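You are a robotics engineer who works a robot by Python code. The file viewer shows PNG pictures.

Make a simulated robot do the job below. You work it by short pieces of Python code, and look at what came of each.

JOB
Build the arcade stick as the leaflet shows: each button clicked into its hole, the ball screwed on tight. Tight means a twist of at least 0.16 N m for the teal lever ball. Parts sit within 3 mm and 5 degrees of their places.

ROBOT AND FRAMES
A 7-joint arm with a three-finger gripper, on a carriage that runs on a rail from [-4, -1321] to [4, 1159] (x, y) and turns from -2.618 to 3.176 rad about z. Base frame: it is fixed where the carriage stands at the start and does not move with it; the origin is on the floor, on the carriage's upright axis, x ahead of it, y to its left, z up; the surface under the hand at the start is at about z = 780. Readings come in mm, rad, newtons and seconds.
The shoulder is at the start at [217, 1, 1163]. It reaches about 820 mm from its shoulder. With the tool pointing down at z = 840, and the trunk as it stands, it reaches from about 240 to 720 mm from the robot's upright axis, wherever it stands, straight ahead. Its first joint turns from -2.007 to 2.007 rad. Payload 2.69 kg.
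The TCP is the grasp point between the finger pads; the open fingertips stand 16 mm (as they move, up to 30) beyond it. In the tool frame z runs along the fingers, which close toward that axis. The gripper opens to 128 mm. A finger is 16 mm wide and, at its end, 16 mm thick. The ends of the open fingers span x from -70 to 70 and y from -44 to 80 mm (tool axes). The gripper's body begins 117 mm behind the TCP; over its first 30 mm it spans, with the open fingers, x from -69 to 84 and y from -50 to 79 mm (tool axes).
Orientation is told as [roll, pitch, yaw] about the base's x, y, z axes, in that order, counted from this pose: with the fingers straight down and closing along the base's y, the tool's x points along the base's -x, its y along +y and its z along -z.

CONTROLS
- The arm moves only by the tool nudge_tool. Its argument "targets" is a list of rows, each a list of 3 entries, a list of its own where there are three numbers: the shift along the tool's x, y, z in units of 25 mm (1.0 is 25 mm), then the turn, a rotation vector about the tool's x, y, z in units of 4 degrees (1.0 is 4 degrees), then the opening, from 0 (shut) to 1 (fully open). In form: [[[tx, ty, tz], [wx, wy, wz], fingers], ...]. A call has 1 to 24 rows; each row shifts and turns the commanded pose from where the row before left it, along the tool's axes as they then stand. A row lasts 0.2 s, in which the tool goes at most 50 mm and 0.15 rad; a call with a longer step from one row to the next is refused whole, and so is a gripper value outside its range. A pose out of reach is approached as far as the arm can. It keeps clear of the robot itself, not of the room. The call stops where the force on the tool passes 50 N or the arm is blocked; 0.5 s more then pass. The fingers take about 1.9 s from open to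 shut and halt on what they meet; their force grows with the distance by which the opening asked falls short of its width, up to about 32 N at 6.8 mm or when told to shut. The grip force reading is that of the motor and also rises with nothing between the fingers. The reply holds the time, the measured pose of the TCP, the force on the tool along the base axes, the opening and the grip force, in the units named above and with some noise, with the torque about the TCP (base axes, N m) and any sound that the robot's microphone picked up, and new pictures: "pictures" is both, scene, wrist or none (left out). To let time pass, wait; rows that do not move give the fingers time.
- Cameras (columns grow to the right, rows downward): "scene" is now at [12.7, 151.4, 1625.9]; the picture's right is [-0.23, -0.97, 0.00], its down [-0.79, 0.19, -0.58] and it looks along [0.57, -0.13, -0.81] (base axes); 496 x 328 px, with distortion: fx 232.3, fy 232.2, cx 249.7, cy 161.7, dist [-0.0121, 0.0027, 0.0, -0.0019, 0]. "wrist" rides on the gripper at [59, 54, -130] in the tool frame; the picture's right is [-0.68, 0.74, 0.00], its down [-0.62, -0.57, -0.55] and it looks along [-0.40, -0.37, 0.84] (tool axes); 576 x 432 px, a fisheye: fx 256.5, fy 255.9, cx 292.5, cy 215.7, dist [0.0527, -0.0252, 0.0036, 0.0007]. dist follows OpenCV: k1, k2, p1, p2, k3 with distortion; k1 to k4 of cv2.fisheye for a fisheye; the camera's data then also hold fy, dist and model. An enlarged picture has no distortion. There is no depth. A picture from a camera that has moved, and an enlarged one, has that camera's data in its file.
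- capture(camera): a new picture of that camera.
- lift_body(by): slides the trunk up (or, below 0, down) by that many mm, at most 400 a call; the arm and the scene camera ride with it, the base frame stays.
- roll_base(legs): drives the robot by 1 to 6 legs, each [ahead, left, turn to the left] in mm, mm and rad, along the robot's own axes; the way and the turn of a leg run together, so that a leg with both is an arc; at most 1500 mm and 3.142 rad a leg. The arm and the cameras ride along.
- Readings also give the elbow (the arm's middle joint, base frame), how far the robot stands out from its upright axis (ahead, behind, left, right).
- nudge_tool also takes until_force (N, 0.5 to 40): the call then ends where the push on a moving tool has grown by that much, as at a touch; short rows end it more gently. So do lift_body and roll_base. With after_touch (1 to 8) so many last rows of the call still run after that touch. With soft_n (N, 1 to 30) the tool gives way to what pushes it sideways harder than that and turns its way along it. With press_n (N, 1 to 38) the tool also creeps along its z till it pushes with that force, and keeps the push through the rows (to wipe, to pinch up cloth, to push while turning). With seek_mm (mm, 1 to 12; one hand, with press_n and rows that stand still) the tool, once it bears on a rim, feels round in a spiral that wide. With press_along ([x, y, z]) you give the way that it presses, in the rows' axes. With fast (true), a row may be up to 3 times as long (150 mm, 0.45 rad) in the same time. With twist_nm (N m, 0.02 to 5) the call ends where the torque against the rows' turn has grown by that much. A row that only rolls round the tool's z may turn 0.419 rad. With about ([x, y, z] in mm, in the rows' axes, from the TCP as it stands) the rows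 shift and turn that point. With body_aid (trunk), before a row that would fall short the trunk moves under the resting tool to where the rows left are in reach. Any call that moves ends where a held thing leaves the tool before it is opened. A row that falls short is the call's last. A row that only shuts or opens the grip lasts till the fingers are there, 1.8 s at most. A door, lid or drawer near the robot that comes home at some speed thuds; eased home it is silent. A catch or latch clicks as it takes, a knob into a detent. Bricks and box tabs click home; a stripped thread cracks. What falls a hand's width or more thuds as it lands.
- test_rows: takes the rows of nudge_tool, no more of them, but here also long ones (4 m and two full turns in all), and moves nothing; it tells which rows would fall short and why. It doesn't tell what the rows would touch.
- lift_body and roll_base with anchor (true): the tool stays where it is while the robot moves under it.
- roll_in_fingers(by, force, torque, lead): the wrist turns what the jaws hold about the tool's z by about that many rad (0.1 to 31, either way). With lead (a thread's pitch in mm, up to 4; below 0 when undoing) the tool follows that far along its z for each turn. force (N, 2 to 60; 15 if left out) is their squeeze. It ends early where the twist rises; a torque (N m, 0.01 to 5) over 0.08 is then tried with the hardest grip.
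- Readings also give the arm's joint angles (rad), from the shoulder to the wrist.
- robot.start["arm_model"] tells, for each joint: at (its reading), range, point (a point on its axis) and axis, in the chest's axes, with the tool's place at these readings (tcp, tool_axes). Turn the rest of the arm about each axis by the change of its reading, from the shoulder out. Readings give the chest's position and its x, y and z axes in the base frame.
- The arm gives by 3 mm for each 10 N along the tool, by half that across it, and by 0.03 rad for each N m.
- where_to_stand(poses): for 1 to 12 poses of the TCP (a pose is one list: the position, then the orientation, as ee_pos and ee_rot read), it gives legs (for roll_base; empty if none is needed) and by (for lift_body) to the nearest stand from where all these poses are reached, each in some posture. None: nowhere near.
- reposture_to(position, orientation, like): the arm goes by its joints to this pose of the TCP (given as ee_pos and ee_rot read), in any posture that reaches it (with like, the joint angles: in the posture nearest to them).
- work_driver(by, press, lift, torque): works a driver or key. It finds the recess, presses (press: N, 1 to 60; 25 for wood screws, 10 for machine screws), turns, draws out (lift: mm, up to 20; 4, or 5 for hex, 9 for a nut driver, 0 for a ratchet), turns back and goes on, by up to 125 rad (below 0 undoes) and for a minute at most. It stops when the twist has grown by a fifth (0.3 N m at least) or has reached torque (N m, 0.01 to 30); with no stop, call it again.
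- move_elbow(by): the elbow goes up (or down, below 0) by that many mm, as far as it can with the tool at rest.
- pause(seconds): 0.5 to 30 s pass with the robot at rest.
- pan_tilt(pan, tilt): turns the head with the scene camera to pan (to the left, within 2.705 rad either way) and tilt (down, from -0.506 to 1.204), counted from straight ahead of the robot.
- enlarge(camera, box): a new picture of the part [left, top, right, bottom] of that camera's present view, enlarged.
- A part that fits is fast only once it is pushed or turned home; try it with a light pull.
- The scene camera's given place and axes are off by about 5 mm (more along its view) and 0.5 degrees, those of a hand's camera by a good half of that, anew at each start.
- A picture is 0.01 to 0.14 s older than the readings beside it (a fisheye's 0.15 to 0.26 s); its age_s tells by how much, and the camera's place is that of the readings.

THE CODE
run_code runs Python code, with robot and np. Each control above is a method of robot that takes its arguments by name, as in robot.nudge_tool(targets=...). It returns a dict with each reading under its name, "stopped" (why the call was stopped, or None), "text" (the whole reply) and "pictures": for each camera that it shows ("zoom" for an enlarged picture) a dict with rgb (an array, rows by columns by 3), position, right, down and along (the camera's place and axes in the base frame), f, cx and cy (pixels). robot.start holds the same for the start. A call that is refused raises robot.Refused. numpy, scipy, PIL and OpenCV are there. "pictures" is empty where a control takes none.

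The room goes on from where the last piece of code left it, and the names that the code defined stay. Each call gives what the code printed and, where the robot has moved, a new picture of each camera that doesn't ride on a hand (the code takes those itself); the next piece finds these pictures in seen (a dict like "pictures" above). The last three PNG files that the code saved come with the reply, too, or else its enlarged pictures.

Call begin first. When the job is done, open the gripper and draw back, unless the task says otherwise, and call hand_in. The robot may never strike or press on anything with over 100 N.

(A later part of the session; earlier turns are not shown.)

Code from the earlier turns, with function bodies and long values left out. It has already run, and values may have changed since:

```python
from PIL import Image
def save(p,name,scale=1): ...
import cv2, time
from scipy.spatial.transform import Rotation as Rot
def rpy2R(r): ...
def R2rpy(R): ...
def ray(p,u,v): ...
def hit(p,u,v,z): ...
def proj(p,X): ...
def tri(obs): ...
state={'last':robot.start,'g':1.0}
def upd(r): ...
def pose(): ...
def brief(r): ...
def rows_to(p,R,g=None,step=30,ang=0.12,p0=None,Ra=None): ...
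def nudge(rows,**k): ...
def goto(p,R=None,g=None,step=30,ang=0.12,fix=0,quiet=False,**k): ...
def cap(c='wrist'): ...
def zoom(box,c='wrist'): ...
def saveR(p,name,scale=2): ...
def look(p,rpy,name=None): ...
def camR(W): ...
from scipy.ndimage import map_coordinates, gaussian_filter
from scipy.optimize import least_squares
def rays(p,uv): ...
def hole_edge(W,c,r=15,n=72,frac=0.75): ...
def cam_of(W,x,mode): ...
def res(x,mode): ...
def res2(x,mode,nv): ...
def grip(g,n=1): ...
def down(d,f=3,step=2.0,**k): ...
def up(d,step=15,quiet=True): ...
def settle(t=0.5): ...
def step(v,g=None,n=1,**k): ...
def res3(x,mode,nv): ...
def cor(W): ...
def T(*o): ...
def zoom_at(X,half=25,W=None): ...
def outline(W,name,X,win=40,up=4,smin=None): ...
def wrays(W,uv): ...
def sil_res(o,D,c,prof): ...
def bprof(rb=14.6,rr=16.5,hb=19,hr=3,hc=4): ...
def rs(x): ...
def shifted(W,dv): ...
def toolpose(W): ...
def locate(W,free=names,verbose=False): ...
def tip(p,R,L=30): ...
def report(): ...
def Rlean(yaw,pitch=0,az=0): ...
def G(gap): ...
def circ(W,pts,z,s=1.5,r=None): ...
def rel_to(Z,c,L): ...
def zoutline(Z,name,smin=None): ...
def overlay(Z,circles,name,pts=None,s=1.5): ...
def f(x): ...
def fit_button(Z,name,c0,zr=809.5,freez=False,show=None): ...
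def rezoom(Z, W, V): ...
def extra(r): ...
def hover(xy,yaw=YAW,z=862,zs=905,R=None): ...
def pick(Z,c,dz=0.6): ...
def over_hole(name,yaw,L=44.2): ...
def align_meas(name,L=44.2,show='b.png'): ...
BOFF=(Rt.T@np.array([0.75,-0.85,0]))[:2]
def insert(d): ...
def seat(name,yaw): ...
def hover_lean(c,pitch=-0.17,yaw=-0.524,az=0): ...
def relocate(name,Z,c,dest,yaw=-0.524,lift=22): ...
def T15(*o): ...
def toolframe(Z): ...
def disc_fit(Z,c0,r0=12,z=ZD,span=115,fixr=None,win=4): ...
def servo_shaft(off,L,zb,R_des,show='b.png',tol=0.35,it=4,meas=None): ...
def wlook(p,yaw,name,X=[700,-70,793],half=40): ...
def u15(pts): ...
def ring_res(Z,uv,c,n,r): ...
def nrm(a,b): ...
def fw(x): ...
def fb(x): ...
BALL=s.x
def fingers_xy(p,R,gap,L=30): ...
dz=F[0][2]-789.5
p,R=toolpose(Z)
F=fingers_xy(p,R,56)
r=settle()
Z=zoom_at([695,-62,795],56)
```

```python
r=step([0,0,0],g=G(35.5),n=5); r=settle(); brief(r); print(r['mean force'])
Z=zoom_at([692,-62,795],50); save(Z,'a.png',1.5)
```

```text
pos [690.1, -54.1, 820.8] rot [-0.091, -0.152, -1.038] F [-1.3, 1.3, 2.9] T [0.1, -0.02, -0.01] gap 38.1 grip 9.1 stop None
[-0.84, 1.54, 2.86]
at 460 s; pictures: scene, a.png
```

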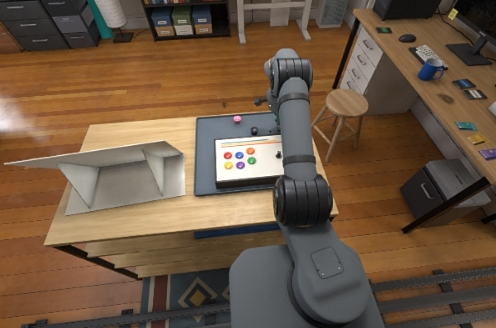

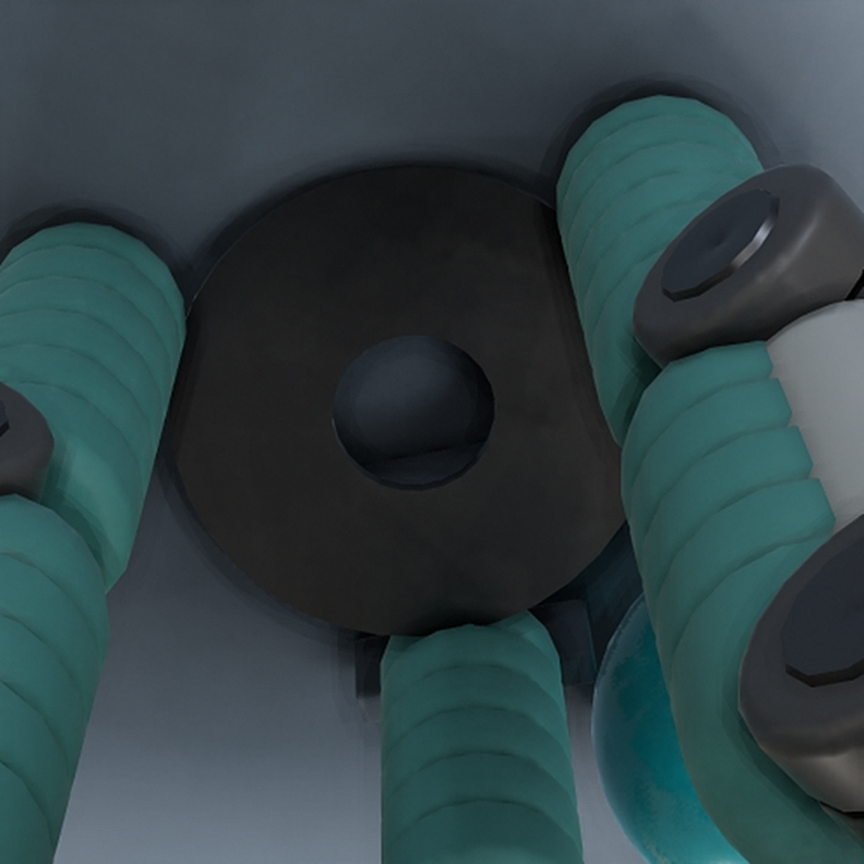

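```python
r=step([0,0,5],n=5); r=settle(); brief(r); extra(r)
Z=zoom_at(tip(*pose(),27),50); save(Z,'a.png',1.5)
```

```text
pos [689.7, -53.9, 824.6] rot [-0.092, -0.155, -1.041] F [-1.3, -0.2, -0.6] T [0.02, -0.02, 0.0] gap 38.1 grip 8.8 stop None
at 462 s; pictures: scene, a.png
```

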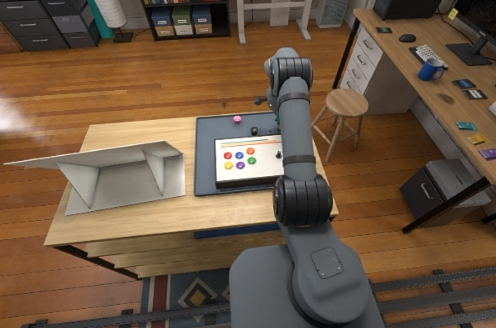

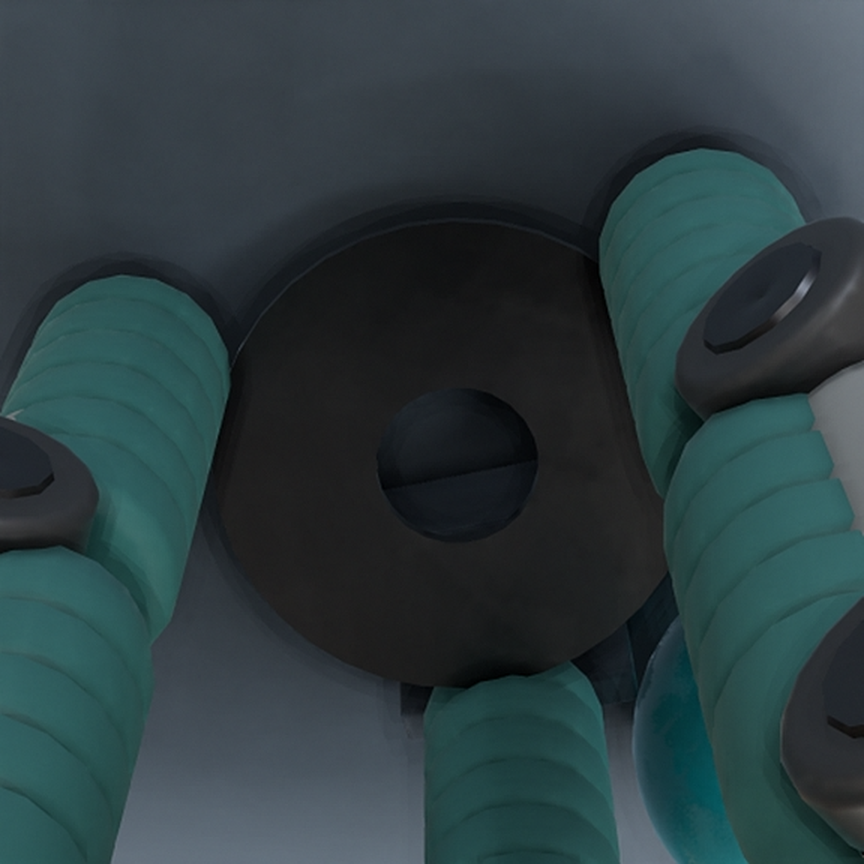

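```python
r=step([0,0,20],n=6); r=step([0,0,70],n=8); brief(r)
Rl=Rot.from_euler('x',np.radians(6)).as_matrix()@rpy2R([0,0,-1.047])
r=goto([570,30,915],Rl,step=12,ang=0.05); settle()
Zw=zoom_at(tip(*pose(),27),46); save(Zw,'a.png',1.5)
```

```text
pos [691.2, -55.2, 916.6] rot [-0.092, -0.155, -1.041] F [-0.3, 0.5, -1.2] T [0.02, 0.05, -0.01] gap 38.1 grip 8.7 stop None
pos [568.5, 29.2, 913.4] rot [0.058, 0.089, -1.045] F [-0.4, -0.1, -0.1] T [-0.03, 0.01, -0.04] gap 38.1 grip 8.5 stop None
at 469 s; pictures: scene, a.png
```

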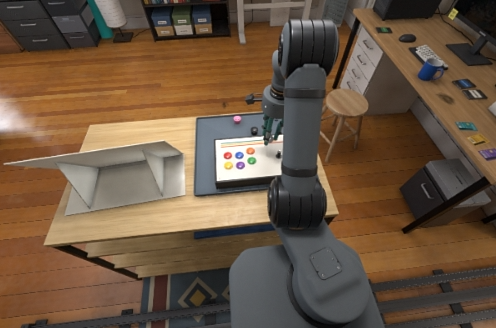

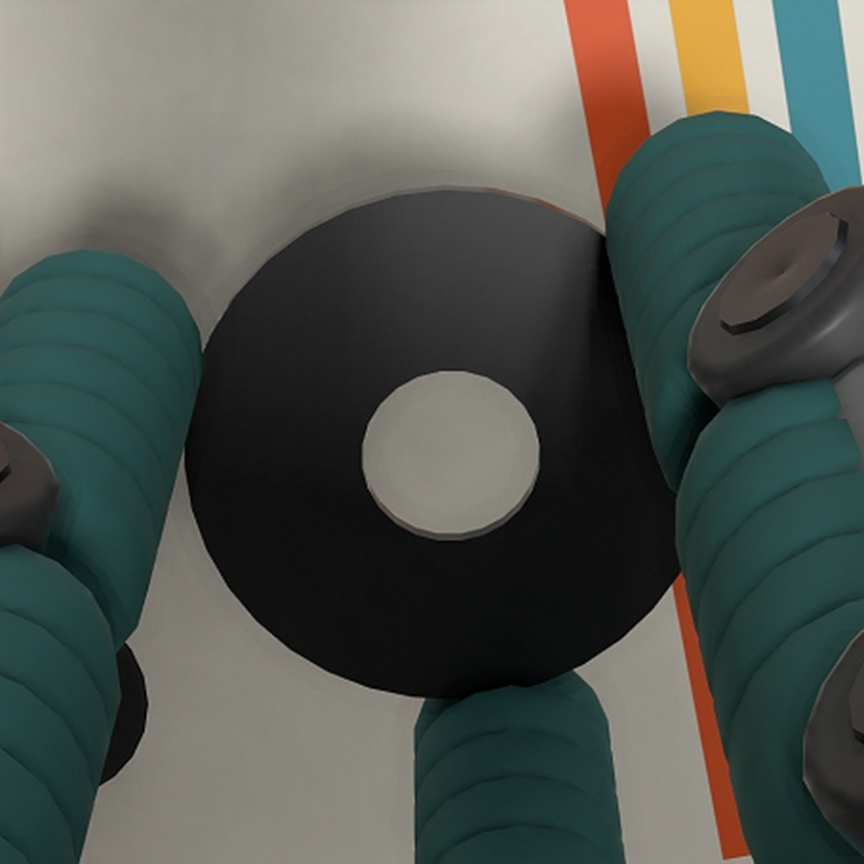

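```python
def ring_edges(Z,c,n,r,inner,win=1.5):
    g=gaussian_filter(Z['rgb'].astype(float).mean(2),0.6); e1=np.cross(n,[0,1,0]); e1/=np.linalg.norm(e1); e2=np.cross(n,e1); out=[]
    for a in np.linspace(0,2*np.pi,120,endpoint=False):
        rs=np.arange(r-win,r+win,0.01); rs=rs[::-1] if inner else rs
        P=c+rs[:,None]*(np.cos(a)*e1+np.sin(a)*e2); uv=proj(Z,P); v=map_coordinates(g,[uv[:,1],uv[:,0]],order=1)
        col=[map_coordinates(Z['rgb'][...,k].astype(float),[uv[:,1],uv[:,0]],order=1) for k in (0,1)]
        if v[-20:].mean()<v[:20].mean()+45 or (col[1]-col[0]).max()>12: continue
        i=np.where(v>v[:20].mean()+22)[0][0]; out.append(uv[i])
    return np.array(out)
o_=u15([(450,191),(330,220),(240,292),(186,450),(220,570),(300,660),(410,696),(575,670),(640,625),(680,575),(590,228),(530,202)]); i_=u15([(362,455),(540,452),(452,371),(450,540),(388,395),(515,393),(390,517),(515,513)])
def fitw(Z,o_,i_,x0):
    return least_squares(lambda x:np.r_[ring_res(Z,o_,x[:3],nrm(*x[3:5]),20),ring_res(Z,i_,x[:3],nrm(*x[3:5]),x[5])],x0,loss='soft_l1',f_scale=0.1)
s=fitw(Zw,o_,i_,np.r_[tip(*toolpose(Zw),27),0,0,6.6]); x=s.x; print(x,np.std(s.fun))
o2=ring_edges(Zw,x[:3],nrm(*x[3:5]),20,False); i2=ring_edges(Zw,x[:3],nrm(*x[3:5]),x[5],True)
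s=fitw(Zw,o2,i2,x); x=s.x; print(x,np.std(s.fun),len(o2),len(i2))
p,R=toolpose(Zw); WC=R.T@(x[:3]-p); WN=R.T@nrm(*x[3:5]); print('centre in tool',WC,'BOFF',BOFF,'normal',WN)
```

```text
[570.34  31.03 887.77   0.03   0.04   6.7 ] 0.1053601765782515
[570.36  31.31 888.33   0.04   0.02   6.73] 0.04650864420045535 66 120
centre in tool [-1.4   0.58 25.84] BOFF [-1.07 -0.36] normal [ 0.08  0.1  -0.99]
at 469 s; pictures: none, as the robot has not moved
```

```python
WC=np.array([-1.6,0.4,26.4])
n=pose()[1]@WN; axv=np.cross(n,[0,0,1]); Rl2=Rot.from_rotvec(axv*0.8).as_matrix()@pose()[1]
SH=np.array([518.2,-0.8,0])
def wgo(z,**k): return goto(SH+[0,0,z]-Rl2@WC,Rl2,**k)
goto([570,30,930],Rl2,step=10,quiet=True); wgo(900,step=12,quiet=True); wgo(884,step=6,fix=1); settle()
Z=zoom_at([518,-1,878],30); p,R=toolpose(Z); w=p+R@WC; print(w,R@WN); overlay(Z,[(w,6.7),(np.r_[w[:2],877.5],2),(np.r_[w[:2],870],6.15)],'a.png')
```

```text
pos [515.5, -2.2, 909.0] rot [0.092, 0.085, -1.045] F [0.2, -0.5, 0.1] T [0.0, 0.05, 0.01] gap 38.1 grip 8.6 stop None
[517.88   0.56 883.44] [0.01 0.   1.  ]
at 474 s; pictures: scene, a.png
```

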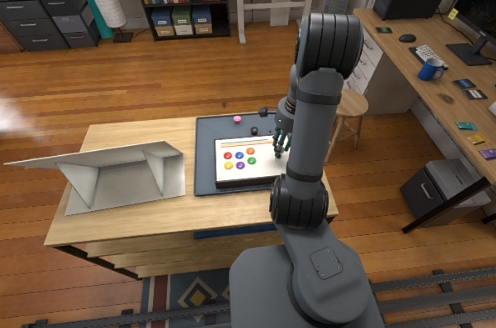

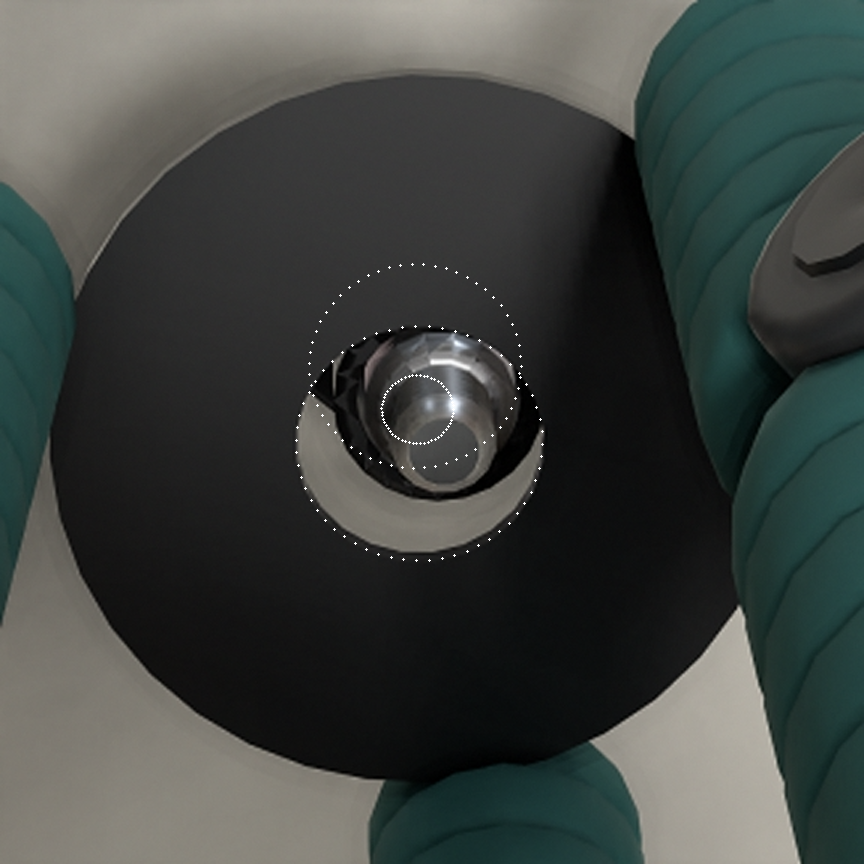

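```python
t=hit(Z,*u15([(444,451)])[0],877.5); sl,e=circ(Z,[(335,405),(350,450),(385,485),(435,499),(490,487),(525,455)],870,r=6.15); print(t-w,sl[:3]-w,e)
d=(t+sl[:3])/2-w
step([d[0],d[1],-2]); r=down(7.5,f=1.5,step=1.0); brief(r); settle()
def wview(name='a.png'):
    Z=zoom_at([518,-1,min(872,tip(*pose(),26.4)[2])],22); p,R=toolpose(Z); w=p+R@WC; print('washer',w); overlay(Z,[(np.r_[w[:2],877.5],2),(np.r_[w[:2],870],6.15)],name); return Z,w
Z,w=wview()
```

```text
[ 0.95 -2.78 -5.94] [  1.    -2.28 -13.44] 0.07
pos [516.9, -4.6, 900.9] rot [0.092, 0.087, -1.045] F [-0.3, 0.0, -0.6] T [0.0, 0.0, 0.05] gap 38.1 grip 8.6 stop None
washer [517.36  -2.32 873.76]
at 477 s; pictures: scene, a.png
```

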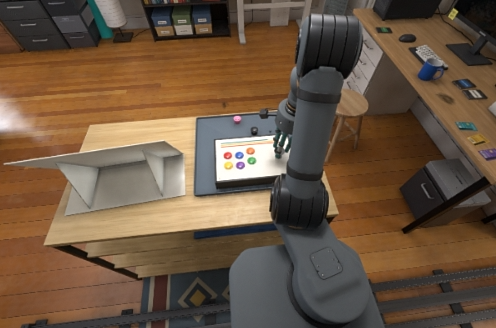

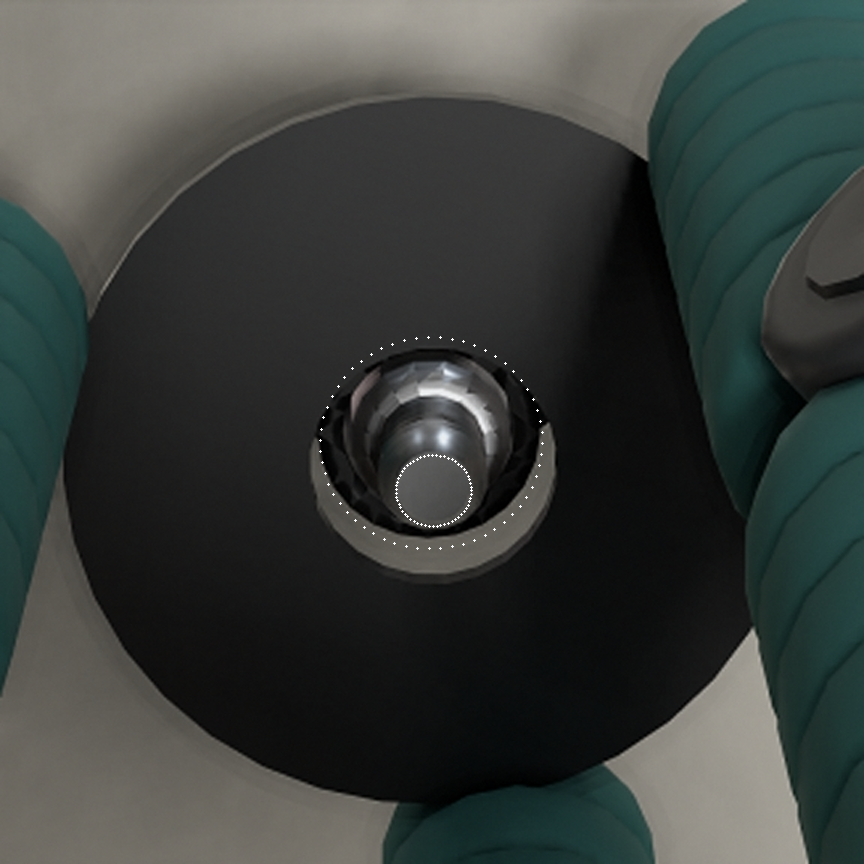

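```python
r=step([0,0.3,-1.0],until_force=1.8); r=down(8,f=1.8,step=0.5); brief(r); r=settle(); print(r['mean force'])
Z,w=wview()
```

```text
pos [516.4, -3.4, 895.9] rot [0.092, 0.087, -1.045] F [0.3, 0.4, 0.7] T [0.01, -0.02, 0.03] gap 38.1 grip 8.7 stop stopped in row 11: the force on the tool changed by as much as was asked; the commanded pose now lies on the row's line, as far along as the tool got
[-0.16, 0.23, 0.23]
washer [518.98  -1.16 870.61]
at 481 s; pictures: scene, a.png
```

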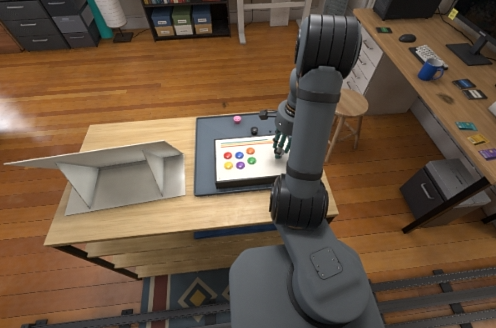

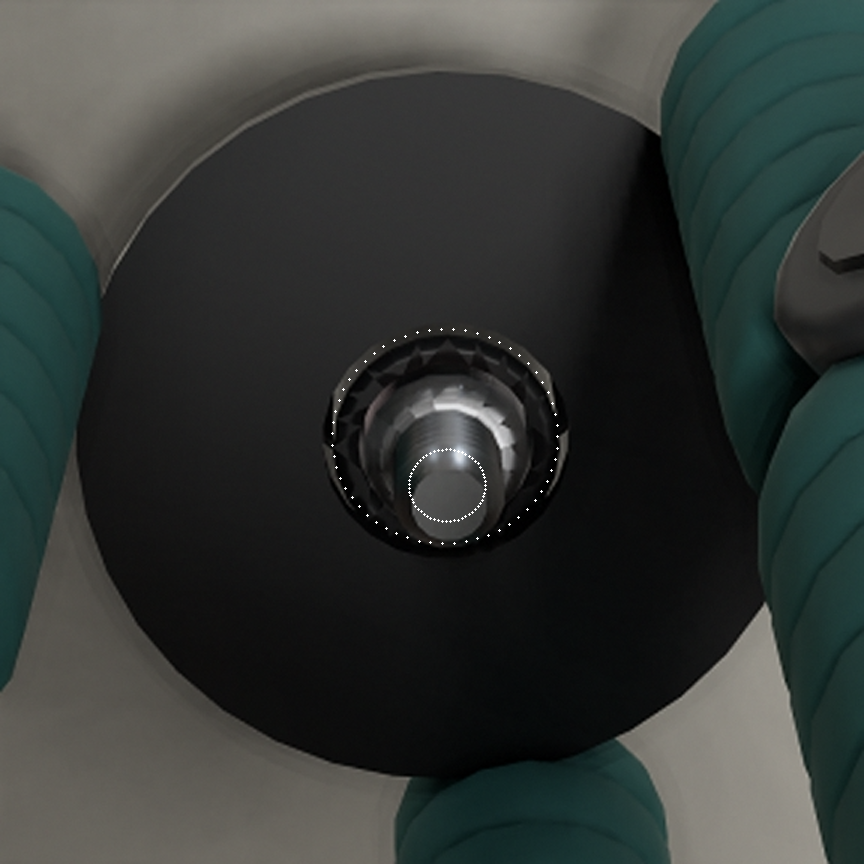

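```python
r=step([-0.15,-0.75,1.3]); r=down(8,f=1.8,step=0.5); brief(r); r=settle(); print(r['mean force'])
Z,w=wview()
```

```text
pos [517.4, -3.2, 889.4] rot [0.092, 0.087, -1.045] F [0.1, 0.3, -0.2] T [-0.02, 0.0, 0.0] gap 38.1 grip 8.6 stop None
[-0.08, 0.49, 0.0]
washer [519.1   -1.6  862.77]
at 485 s; pictures: scene, a.png
```

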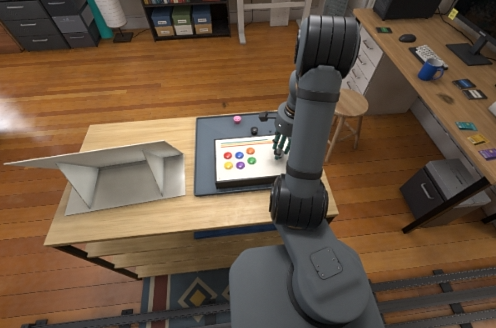

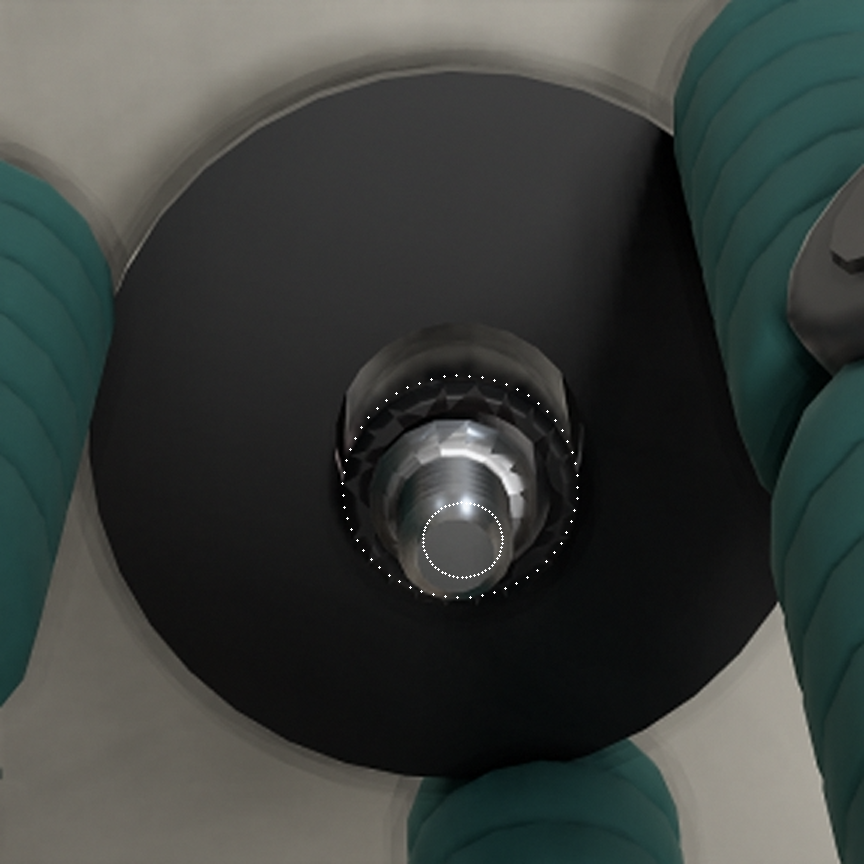

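```python
r=down(14,f=3,step=0.8); brief(r); extra(r)
r=step([0,0,0.0],g=G(50),n=4); extra(r); brief(r)
r=step([0,0,55],n=6); brief(r); grip(G(70))
goto([520,0,930],[0,0,-1.047],quiet=True); settle()
Zk=zoom_at([518,-1,852],32); save(Zk,'b.png',1.5); disc_fit(Zk,[518,-1],r0=20,z=842)
```

```text
pos [515.4, -4.2, 874.4] rot [0.092, 0.087, -1.045] F [0.3, -0.9, -0.2] T [0.0, -0.01, 0.01] gap 38.1 grip 8.3 stop None
pos [515.4, -4.2, 874.4] rot [0.092, 0.087, -1.045] F [-0.6, 0.9, -0.1] T [-0.01, -0.01, -0.01] gap 49.9 grip 0.1 stop None
pos [516.6, -4.5, 929.1] rot [0.094, 0.085, -1.045] F [0.8, 0.6, -0.3] T [-0.02, 0.01, 0.02] gap 49.9 grip 0.0 stop None
pos [516.7, -4.4, 929.2] rot [0.093, 0.085, -1.044] F [-0.2, -0.2, 0.6] T [0.0, 0.0, 0.05] gap 70.3 grip 0.7 stop None
disc [517.49  -1.26  20.  ] 70 0.057
at 494 s; pictures: scene, b.png
```

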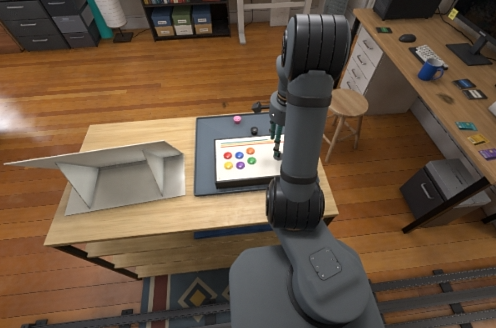

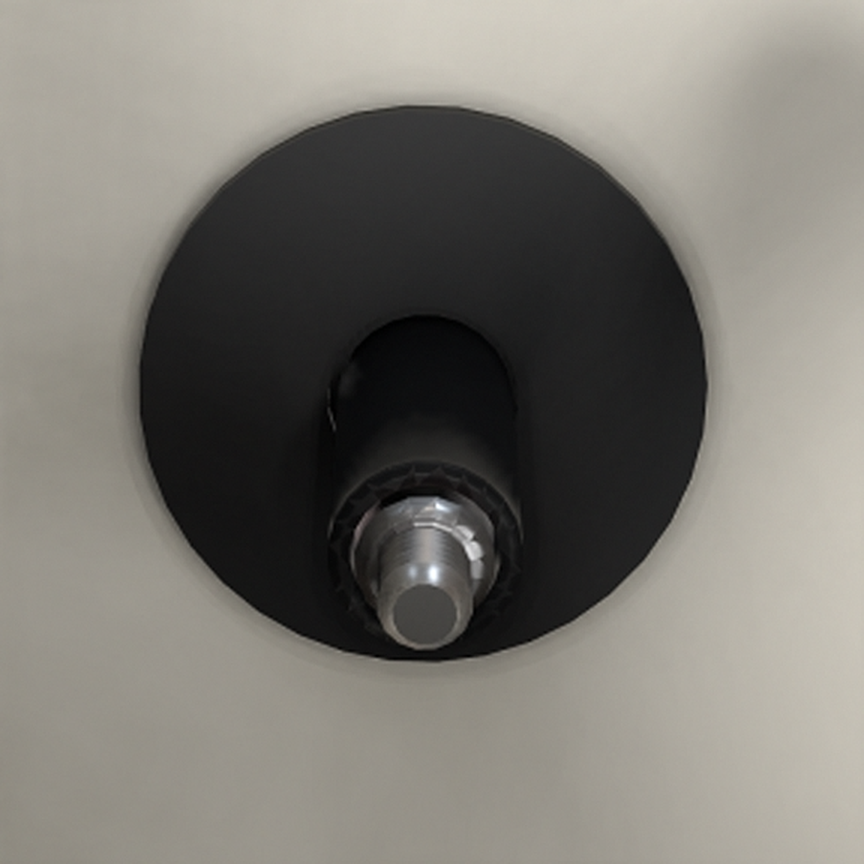

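```python
wc,_=disc_fit(Zk,[518,-1],r0=20,z=842,fixr=20)
for z in (876.5,877.5,878.5): print('tip-washer',hit(Zk,*u15([(425,613)])[0],z)-wc)
print('sleeve top',circ(Zk,[(328,555),(523,555),(425,461),(355,488),(497,488)],869.5)[0]-np.r_[wc,0])
goto([600,-20,930],[0,0,0],quiet=True); grip(G(47))
r=upd(robot.roll_base(legs=[[0,-60,0]])); print(r['robot x, y, heading'],r['stopped'])
goto([716.5,-93.4,900],[0,0,0],quiet=True); r=goto([716.5,-93.4,860],[0,0,0],fix=1); settle(); print(r['joint angles'])
save(cap(),'a.png',2); Z=zoom_at(BALL[:3],40); save(Z,'b.png',1.5)
```

```text
disc [517.49  -1.27  20.  ] 70 0.055
tip-washer [-0.17 -1.61 34.5 ]
tip-washer [-0.08 -1.19 35.5 ]
tip-washer [ 0.02 -0.77 36.5 ]
sleeve top [ 0.09 -0.64 27.5   6.19]
pos [600.2, -19.0, 928.9] rot [-0.004, 0.007, 0.005] F [-0.9, 0.8, -0.2] T [-0.01, 0.0, 0.0] gap 47.6 grip 0.1 stop None
[-1.9, -53.9, -0.005] None
pos [715.1, -94.0, 861.8] rot [0.003, -0.002, -0.001] F [0.1, -0.3, 0.6] T [0.0, 0.02, 0.0] gap 47.6 grip 0.1 stop None
[0.005, 0.068, 1.103, 0.871, -0.386, 1.379, -0.468]
at 502 s; pictures: scene, a.png, b.png
```

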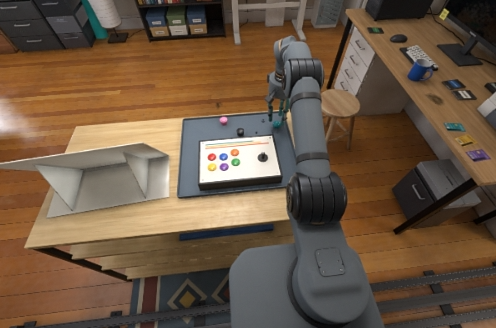

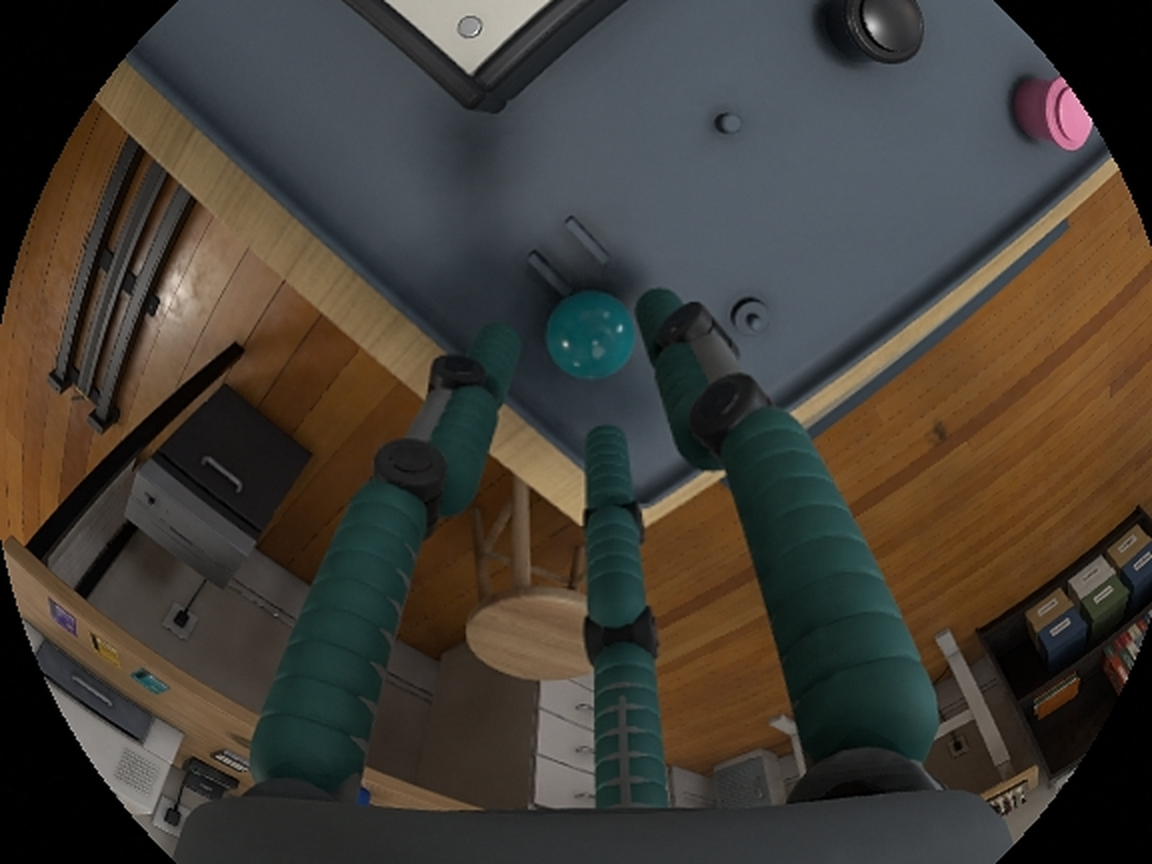

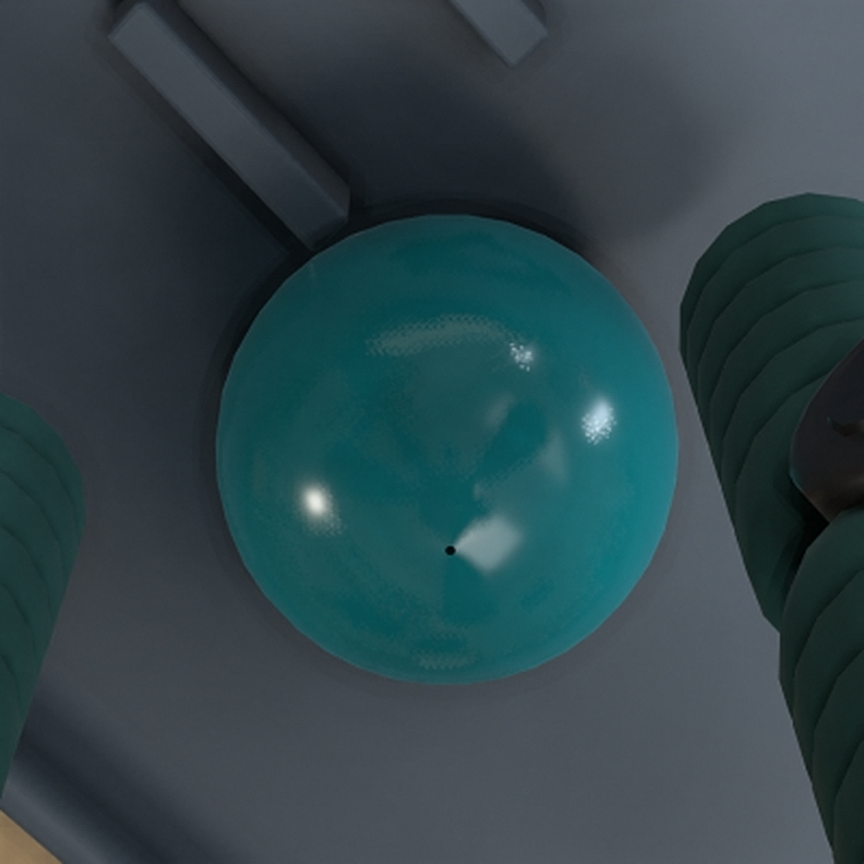

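```python
RB=17.5
def ball_fit(Z,c0,z=None,show=None):
    im=cv2.GaussianBlur(Z['rgb'],(3,3),0).astype(float); o=Z['position']; c=np.array(c0,float)
    for it in range(2):
        a=(c-o)/np.linalg.norm(c-o); e1=np.cross(a,[0,0,1]); e1/=np.linalg.norm(e1); e2=np.cross(a,e1); pts=[]
        for t in np.linspace(0,2*np.pi,120,endpoint=False):
            rs=np.arange(RB-2.5,RB+2.5,0.02); uv=proj(Z,c+rs[:,None]*(np.cos(t)*e1+np.sin(t)*e2))
            if uv.min()<1 or uv.max()>im.shape[0]-2: continue
            ch=[map_coordinates(im[...,k],[uv[:,1],uv[:,0]],order=1) for k in range(3)]
            s_=ch[0]/(ch[1]+ch[2]+6)*2
            if s_[-15:].mean()<0.62: continue
            dv=np.gradient(gaussian_filter(s_,3)); pts.append(uv[np.argmax(dv)])
        pts=np.array(pts); D=wrays(Z,pts)
        f=lambda x:np.linalg.norm(np.cross(D,(x if z is None else np.r_[x,z])-o),axis=1)-RB
        s=least_squares(f,c if z is None else c[:2],loss='cauchy',f_scale=0.1); c=s.x if z is None else np.r_[s.x,z]
    g=Z['rgb'].astype(float).sum(2); dog=gaussian_filter(g,7)-gaussian_filter(g,1.5); dog/=gaussian_filter(g,7)+20
    u0,v0=proj(Z,c+[0,0,RB])[0]; yy,xx=np.mgrid[:g.shape[0],:g.shape[1]]; dog[(xx-u0)**2+(yy-v0)**2>70**2]=-9
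    v,u=np.unravel_index(np.argmax(dog),dog.shape); m=((xx-u)**2+(yy-v)**2<25)*np.maximum(dog-0.5*dog.max(),0); u,v=(m*xx).sum()/m.sum(),(m*yy).sum()/m.sum()
    d=wrays(Z,[[u,v]])[0]; b=d@(c-o); t=b-np.sqrt(b*b-((c-o)@(c-o)-RB**2)); axis=(o+d*t-c)/RB
    print('ball',c,'n',len(pts),'med',np.median(abs(s.fun)).round(3),'axis deg',np.degrees(axis[:2]))
    if show:
        I=cv2.resize(Z['rgb'],None,fx=1.5,fy=1.5).copy()
        for q in list(pts)+[(u,v)]: cv2.circle(I,(int(q[0]*1.5),int(q[1]*1.5)),2,(255,0,255),-1)
        Image.fromarray(I).save(show)
    return c,axis
c,axis=ball_fit(Z,BALL[:3]); c,axis=ball_fit(Z,BALL[:3],z=805)
p,R=toolpose(Z); FO=np.r_[BOFF,0]; d=c-(p+R@(FO+[0,0,20])); print(d)
step([d[0],d[1],-2]); r=step([0,0,d[2]+2+8],n=6,until_force=2); brief(r); settle()
Z=zoom_at(c,45); c,axis=ball_fit(Z,c,z=805,show='b.png'); p,R=toolpose(Z); d=c-(p+R@(FO+[0,0,20])); print(d)
```

```text
ball [717.66 -92.64 805.42] n 103 med 0.04 axis deg [0.16 0.05]
ball [717.82 -92.78 805.  ] n 103 med 0.047 axis deg [0.13 0.1 ]
[  0.35   1.85 -36.38]
pos [717.5, -92.1, 831.3] rot [0.003, 0.0, -0.001] F [0.0, -0.4, 0.7] T [0.0, 0.03, 0.0] gap 47.6 grip 0.0 stop None
ball [718.04 -93.5  805.  ] n 91 med 0.161 axis deg [-0.57  0.27]
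[ 0.74  0.1  -8.32]
at 504 s; pictures: scene, b.png
```

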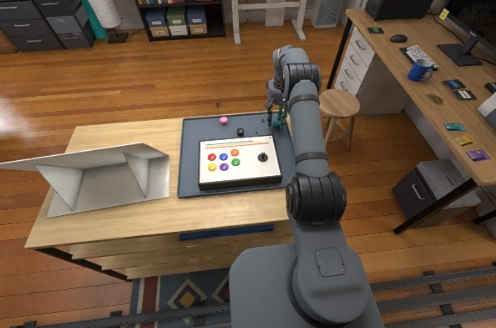

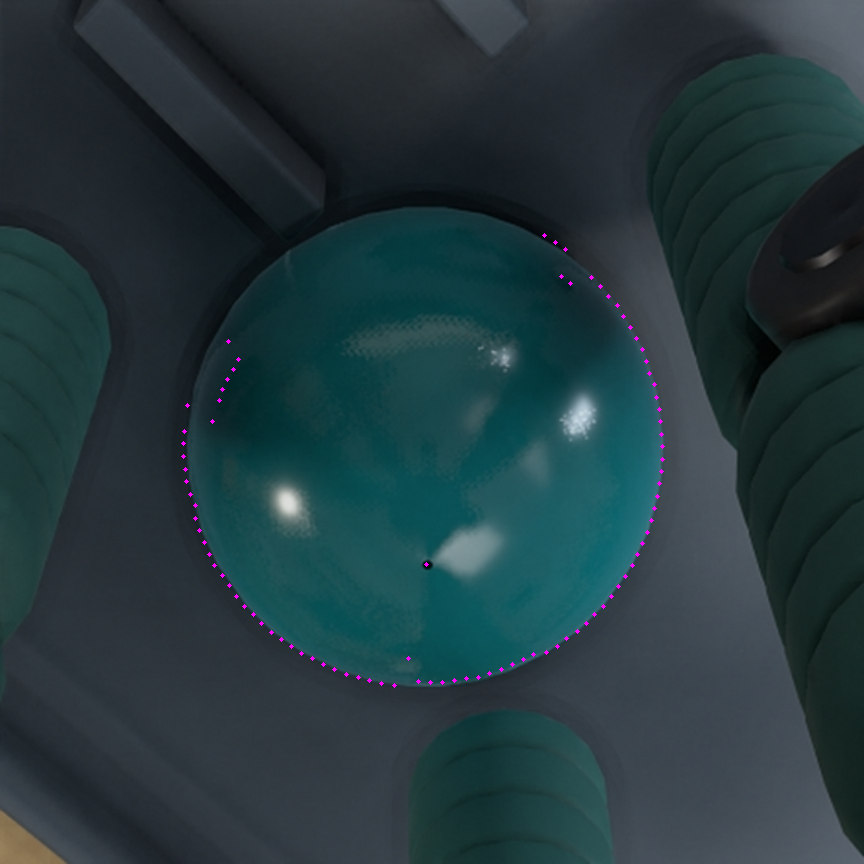

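```python
r=step([0.5,0.1,-8],n=5,until_force=2); brief(r); settle()
Z=zoom_at(c,45); c,axis=ball_fit(Z,c,z=805); p,R=toolpose(Z); d=c-(p+R@(FO+[0,0,20])); print(d)
if np.hypot(*d[:2])<1.3:
    r=step([0,0,0],g=G(39),n=3); r=step([0,0,0],g=G(28),n=6); r=settle(); brief(r); zg=r['ee_pos'][2]
    r=step([0,0,110],n=8); brief(r)
    goto([580,-10,945],[0,0,0],step=20); settle()
    Zb=zoom_at(tip(*pose(),20),45); cb,axis=ball_fit(Zb,tip(*toolpose(Zb),20),show='b.png'); p,R=toolpose(Zb); print('in tool',R.T@(cb-p),np.degrees(R.T@axis))
```

```text
pos [716.7, -93.2, 826.1] rot [0.003, -0.002, 0.0] F [0.1, 0.6, 0.2] T [-0.01, -0.01, -0.02] gap 47.6 grip 0.1 stop None
ball [716.81 -92.77 805.  ] n 82 med 0.043 axis deg [-0.36  0.44]
[-0.21  0.84  0.51]
pos [716.9, -92.7, 826.1] rot [-0.001, -0.002, 0.0] F [-0.3, 0.1, -0.7] T [0.0, 0.02, 0.0] gap 33.0 grip 17.8 stop None
pos [716.9, -93.7, 934.0] rot [-0.001, -0.002, 0.0] F [1.0, -0.6, -1.3] T [0.01, 0.01, 0.03] gap 33.0 grip 17.4 stop None
pos [579.7, -8.0, 944.4] rot [-0.001, -0.002, 0.0] F [-0.2, -0.9, -0.3] T [0.02, 0.05, -0.03] gap 33.0 grip 17.9 stop None
ball [582.07  -8.61 924.94] n 75 med 0.16 axis deg [ 0.13 -1.47]
in tool [-1.09  0.1  20.65] [ -0.29  -1.48 -57.15]
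at 514 s; pictures: scene, b.png
```

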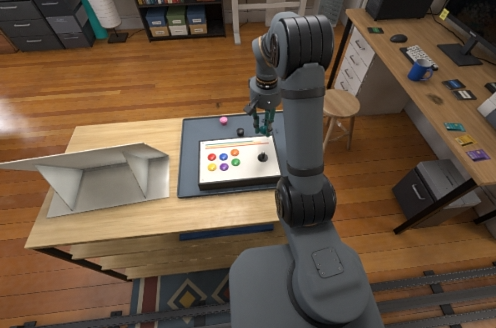

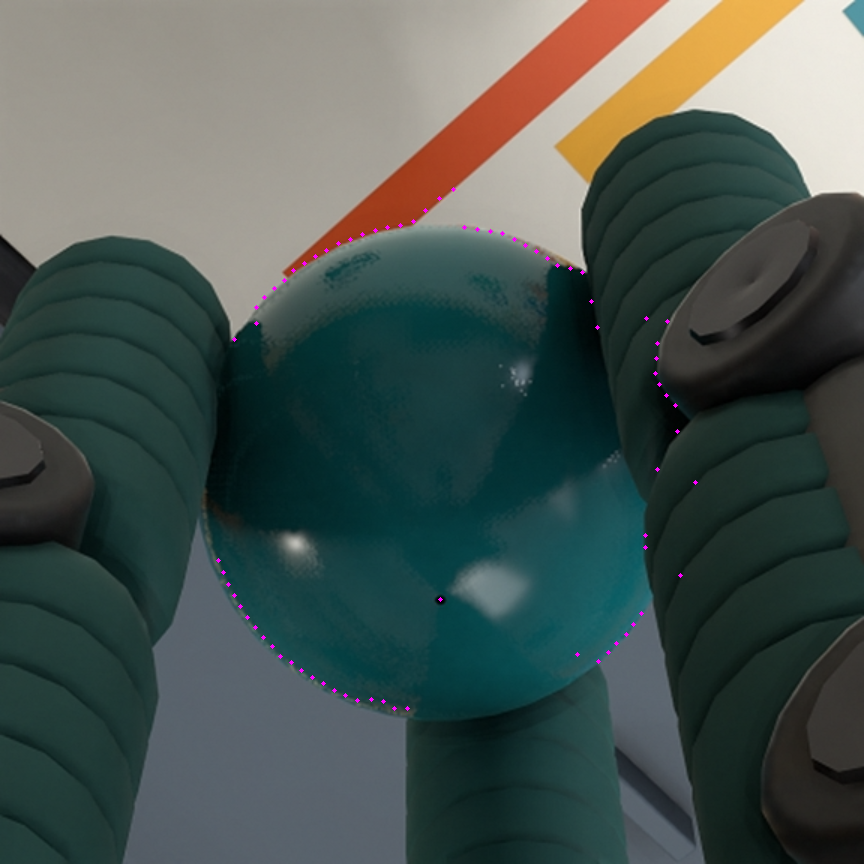

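```python
def ball_manual(Z,pts,pole,c0):
    D=wrays(Z,u15(pts)); o=Z['position']; s=least_squares(lambda x:np.linalg.norm(np.cross(D,x-o),axis=1)-RB,c0); c=s.x
    d=wrays(Z,u15([pole]))[0]; b=d@(c-o); t=b-np.sqrt(b*b-((c-o)@(c-o)-RB**2)); return c,(o+d*t-c)/RB,np.abs(s.fun).max()
c_,a_,e=ball_manual(Zb,[(430,226),(300,268),(235,340),(200,510),(235,612),(320,691),(430,720),(520,708),(600,665),(645,612),(560,258)],(440,600),cb)
p,R=toolpose(Zb); print(R.T@(c_-p),np.degrees(R.T@a_),e,zg)
r=upd(robot.roll_base(legs=[[0,50,0]])); print(r['robot x, y, heading'])
r=goto([518,-1,935],[0,0,0],step=15); print(r['joint angles'])
r=goto([518,-1,935],[0,0,2.3]); print(r['text'])
settle(); Z=zoom_at([518,-1,865],50); save(Z,'b.png',1.5)
```

```text
[-1.07 -0.12 20.09] [  0.44  -0.13 -57.17] 0.17855070725698852 826.1
[0.7, -8.6, -0.007]
pos [519.5, 1.1, 935.4] rot [0.002, 0.004, 0.0] F [-0.2, 0.3, 0.0] T [-0.02, 0.03, -0.04] gap 33.0 grip 17.9 stop None
[-0.096, 0.12, 0.316, 2.093, -0.223, 0.859, -0.251]
pos [519.4, -2.4, 934.9] rot [0.001, 0.003, 2.296] F [0.4, -0.6, -0.6] T [0.01, -0.01, 0.01] gap 33.0 grip 17.7 stop None
t: 521.1
ee_pos: [519.4, -2.4, 934.9]
ee_rot: [0.001, 0.003, 2.296]
ft_force: [0.4, -0.6, -0.6]
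ft_torque: [0.01, -0.01, 0.01]
finger_gap: 33.0
grip_force: 17.7
joint angles: [0.236, -0.379, 0.328, 2.073, -0.23, 0.86, -2.377]
elbow: [335.5, -26.4, 1363.2]
joints allow a turn about the tool's z of: [5.76, -0.698]
trunk travel left (down, up): [-719.0, 271.0]
robot x, y, heading: [0.7, -8.4, -0.007]
stands out: [589.0, 219.0, 1376.0, 1524.0]
chest position: [0.3, -7.6, 1101.5]
chest axes: [[1.0, -0.0028, -0.0002], [0.0028, 1.0, -0.0001], [0.0002, 0.0001, 1.0]]
head pan, tilt: [-0.099, 0.949]
at 522 s; pictures: scene, b.png
```

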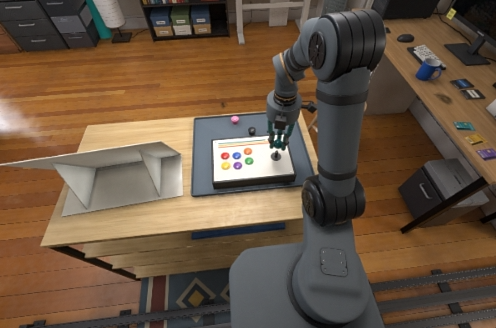

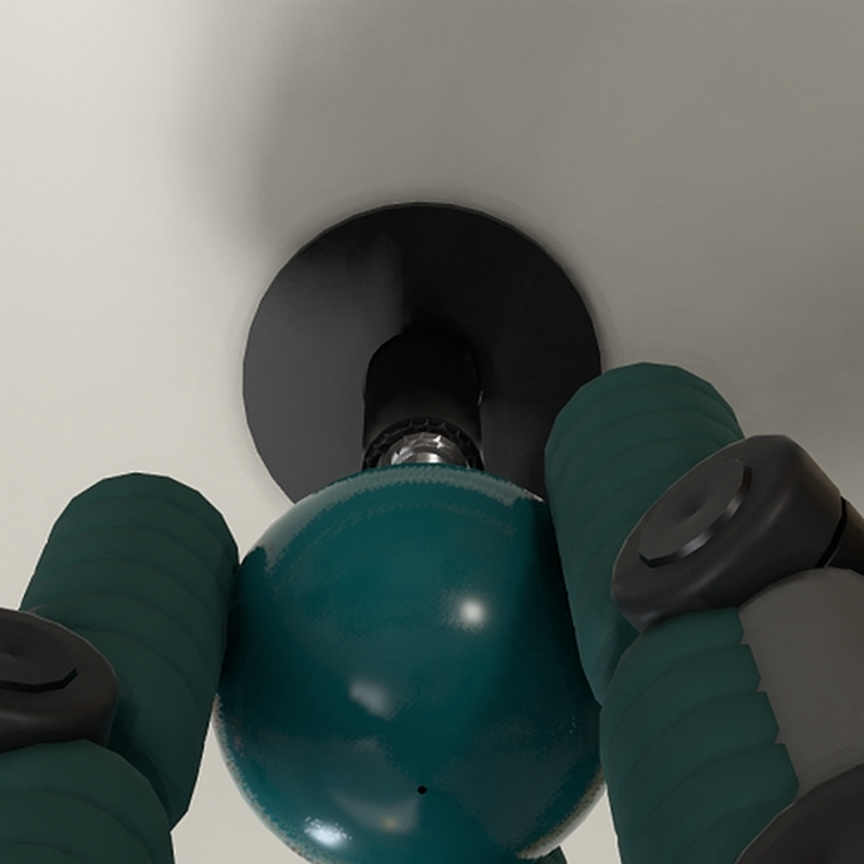

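```python
wc,_=disc_fit(Z,[518,-1],r0=20,z=842,span=100); wc,_=disc_fit(Z,[518,-1],r0=20,z=842,fixr=20,span=100)
Z2=zoom_at([518,-1,865],18); save(Z2,'a.png',1.5)
print('sleeve top',circ(Z,[(363,462),(421,417),(481,462),(380,432),(463,432)],869.5,r=6.17)[0]-np.r_[wc,0])
p,R=toolpose(Z); BC=np.array([-1.07,-0.15,20.3]); print(p+R@BC-wc)
overlay(Z2,[(np.r_[wc[:2]+[0,-0.7],869.5],6.17),(np.r_[wc[:2]+[0,-0.7],869.5],4.5)],'a.png')
```

```text
disc [518.79  -0.3   19.95] 65 0.033
disc [518.78  -0.23  20.  ] 65 0.04
sleeve top [ 0.01 -0.23 27.5   6.17]
[ 0.06 -0.72 72.83]
at 522 s; pictures: a.png
```

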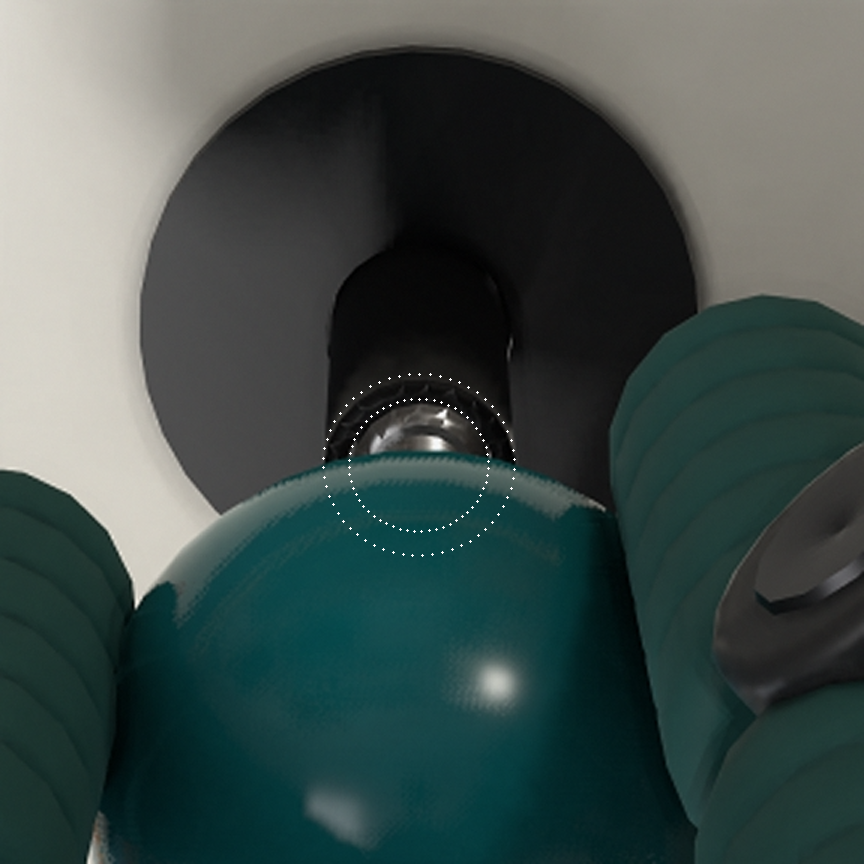

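```python
def bmeas(show=None):
    settle(); Z=zoom_at([518,-1,862],50); wc,_=disc_fit(Z,[518,-0.6],r0=20,z=842,fixr=20,span=60); p,R=toolpose(Z); b=p+R@(BC+[0,0,16.7]); d=wc+[0.05,-0.45,0]-b
    print('delta',d[:2],'ball bottom z',b[2].round(1),'rot',R2rpy(R)[:2]*1000,'F',state['last']['mean force'],'z',state['last']['ee_pos'][2])
    if show: save(Z,show,1.5)
    return d,Z
r=step([0,0.2,-14],n=5,until_force=2); brief(r); d,Z=bmeas()
if np.hypot(*d[:2])>0.4: step([d[0],d[1],-1.2]); d,Z=bmeas()
r=down(10,f=2.5,step=0.5); brief(r); extra(r); d,Z=bmeas('b.png')
```

```text
pos [518.9, -1.6, 920.5] rot [0.0, 0.002, 2.301] F [0.3, -0.4, -0.5] T [-0.04, -0.01, -0.02] gap 33.0 grip 17.6 stop None
disc [517.96   0.    20.  ] 70 0.04
delta [ 0.63 -0.1 ] ball bottom z 883.6 rot [2.5  2.89] F [-0.36, -0.06, -0.19] z 920.8
disc [516.57   0.16  20.  ] 70 0.034
delta [-0.37  0.29] ball bottom z 882.6 rot [1.43 2.58] F [0.44, 0.05, 0.03] z 918.7
pos [517.6, -0.6, 912.3] rot [-0.001, 0.002, 2.301] F [-2.1, 2.2, -0.2] T [0.07, 0.03, -0.01] gap 33.0 grip 17.7 stop stopped in row 16: the force on the tool changed by as much as was asked; the commanded pose now lies on the row's line, as far along as the tool got
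   >> ["stopped in row 16: the force on the tool changed by as much as was asked; the commanded pose now lies on the row's line, as far along as the tool got"]
disc [518.99  -0.51  20.  ] 70 0.035
delta [ 0.27 -0.2 ] ball bottom z 875.2 rot [1.02 1.91] F [-0.86, 2.6, -0.4] z 912.3
at 529 s; pictures: scene, b.png
```

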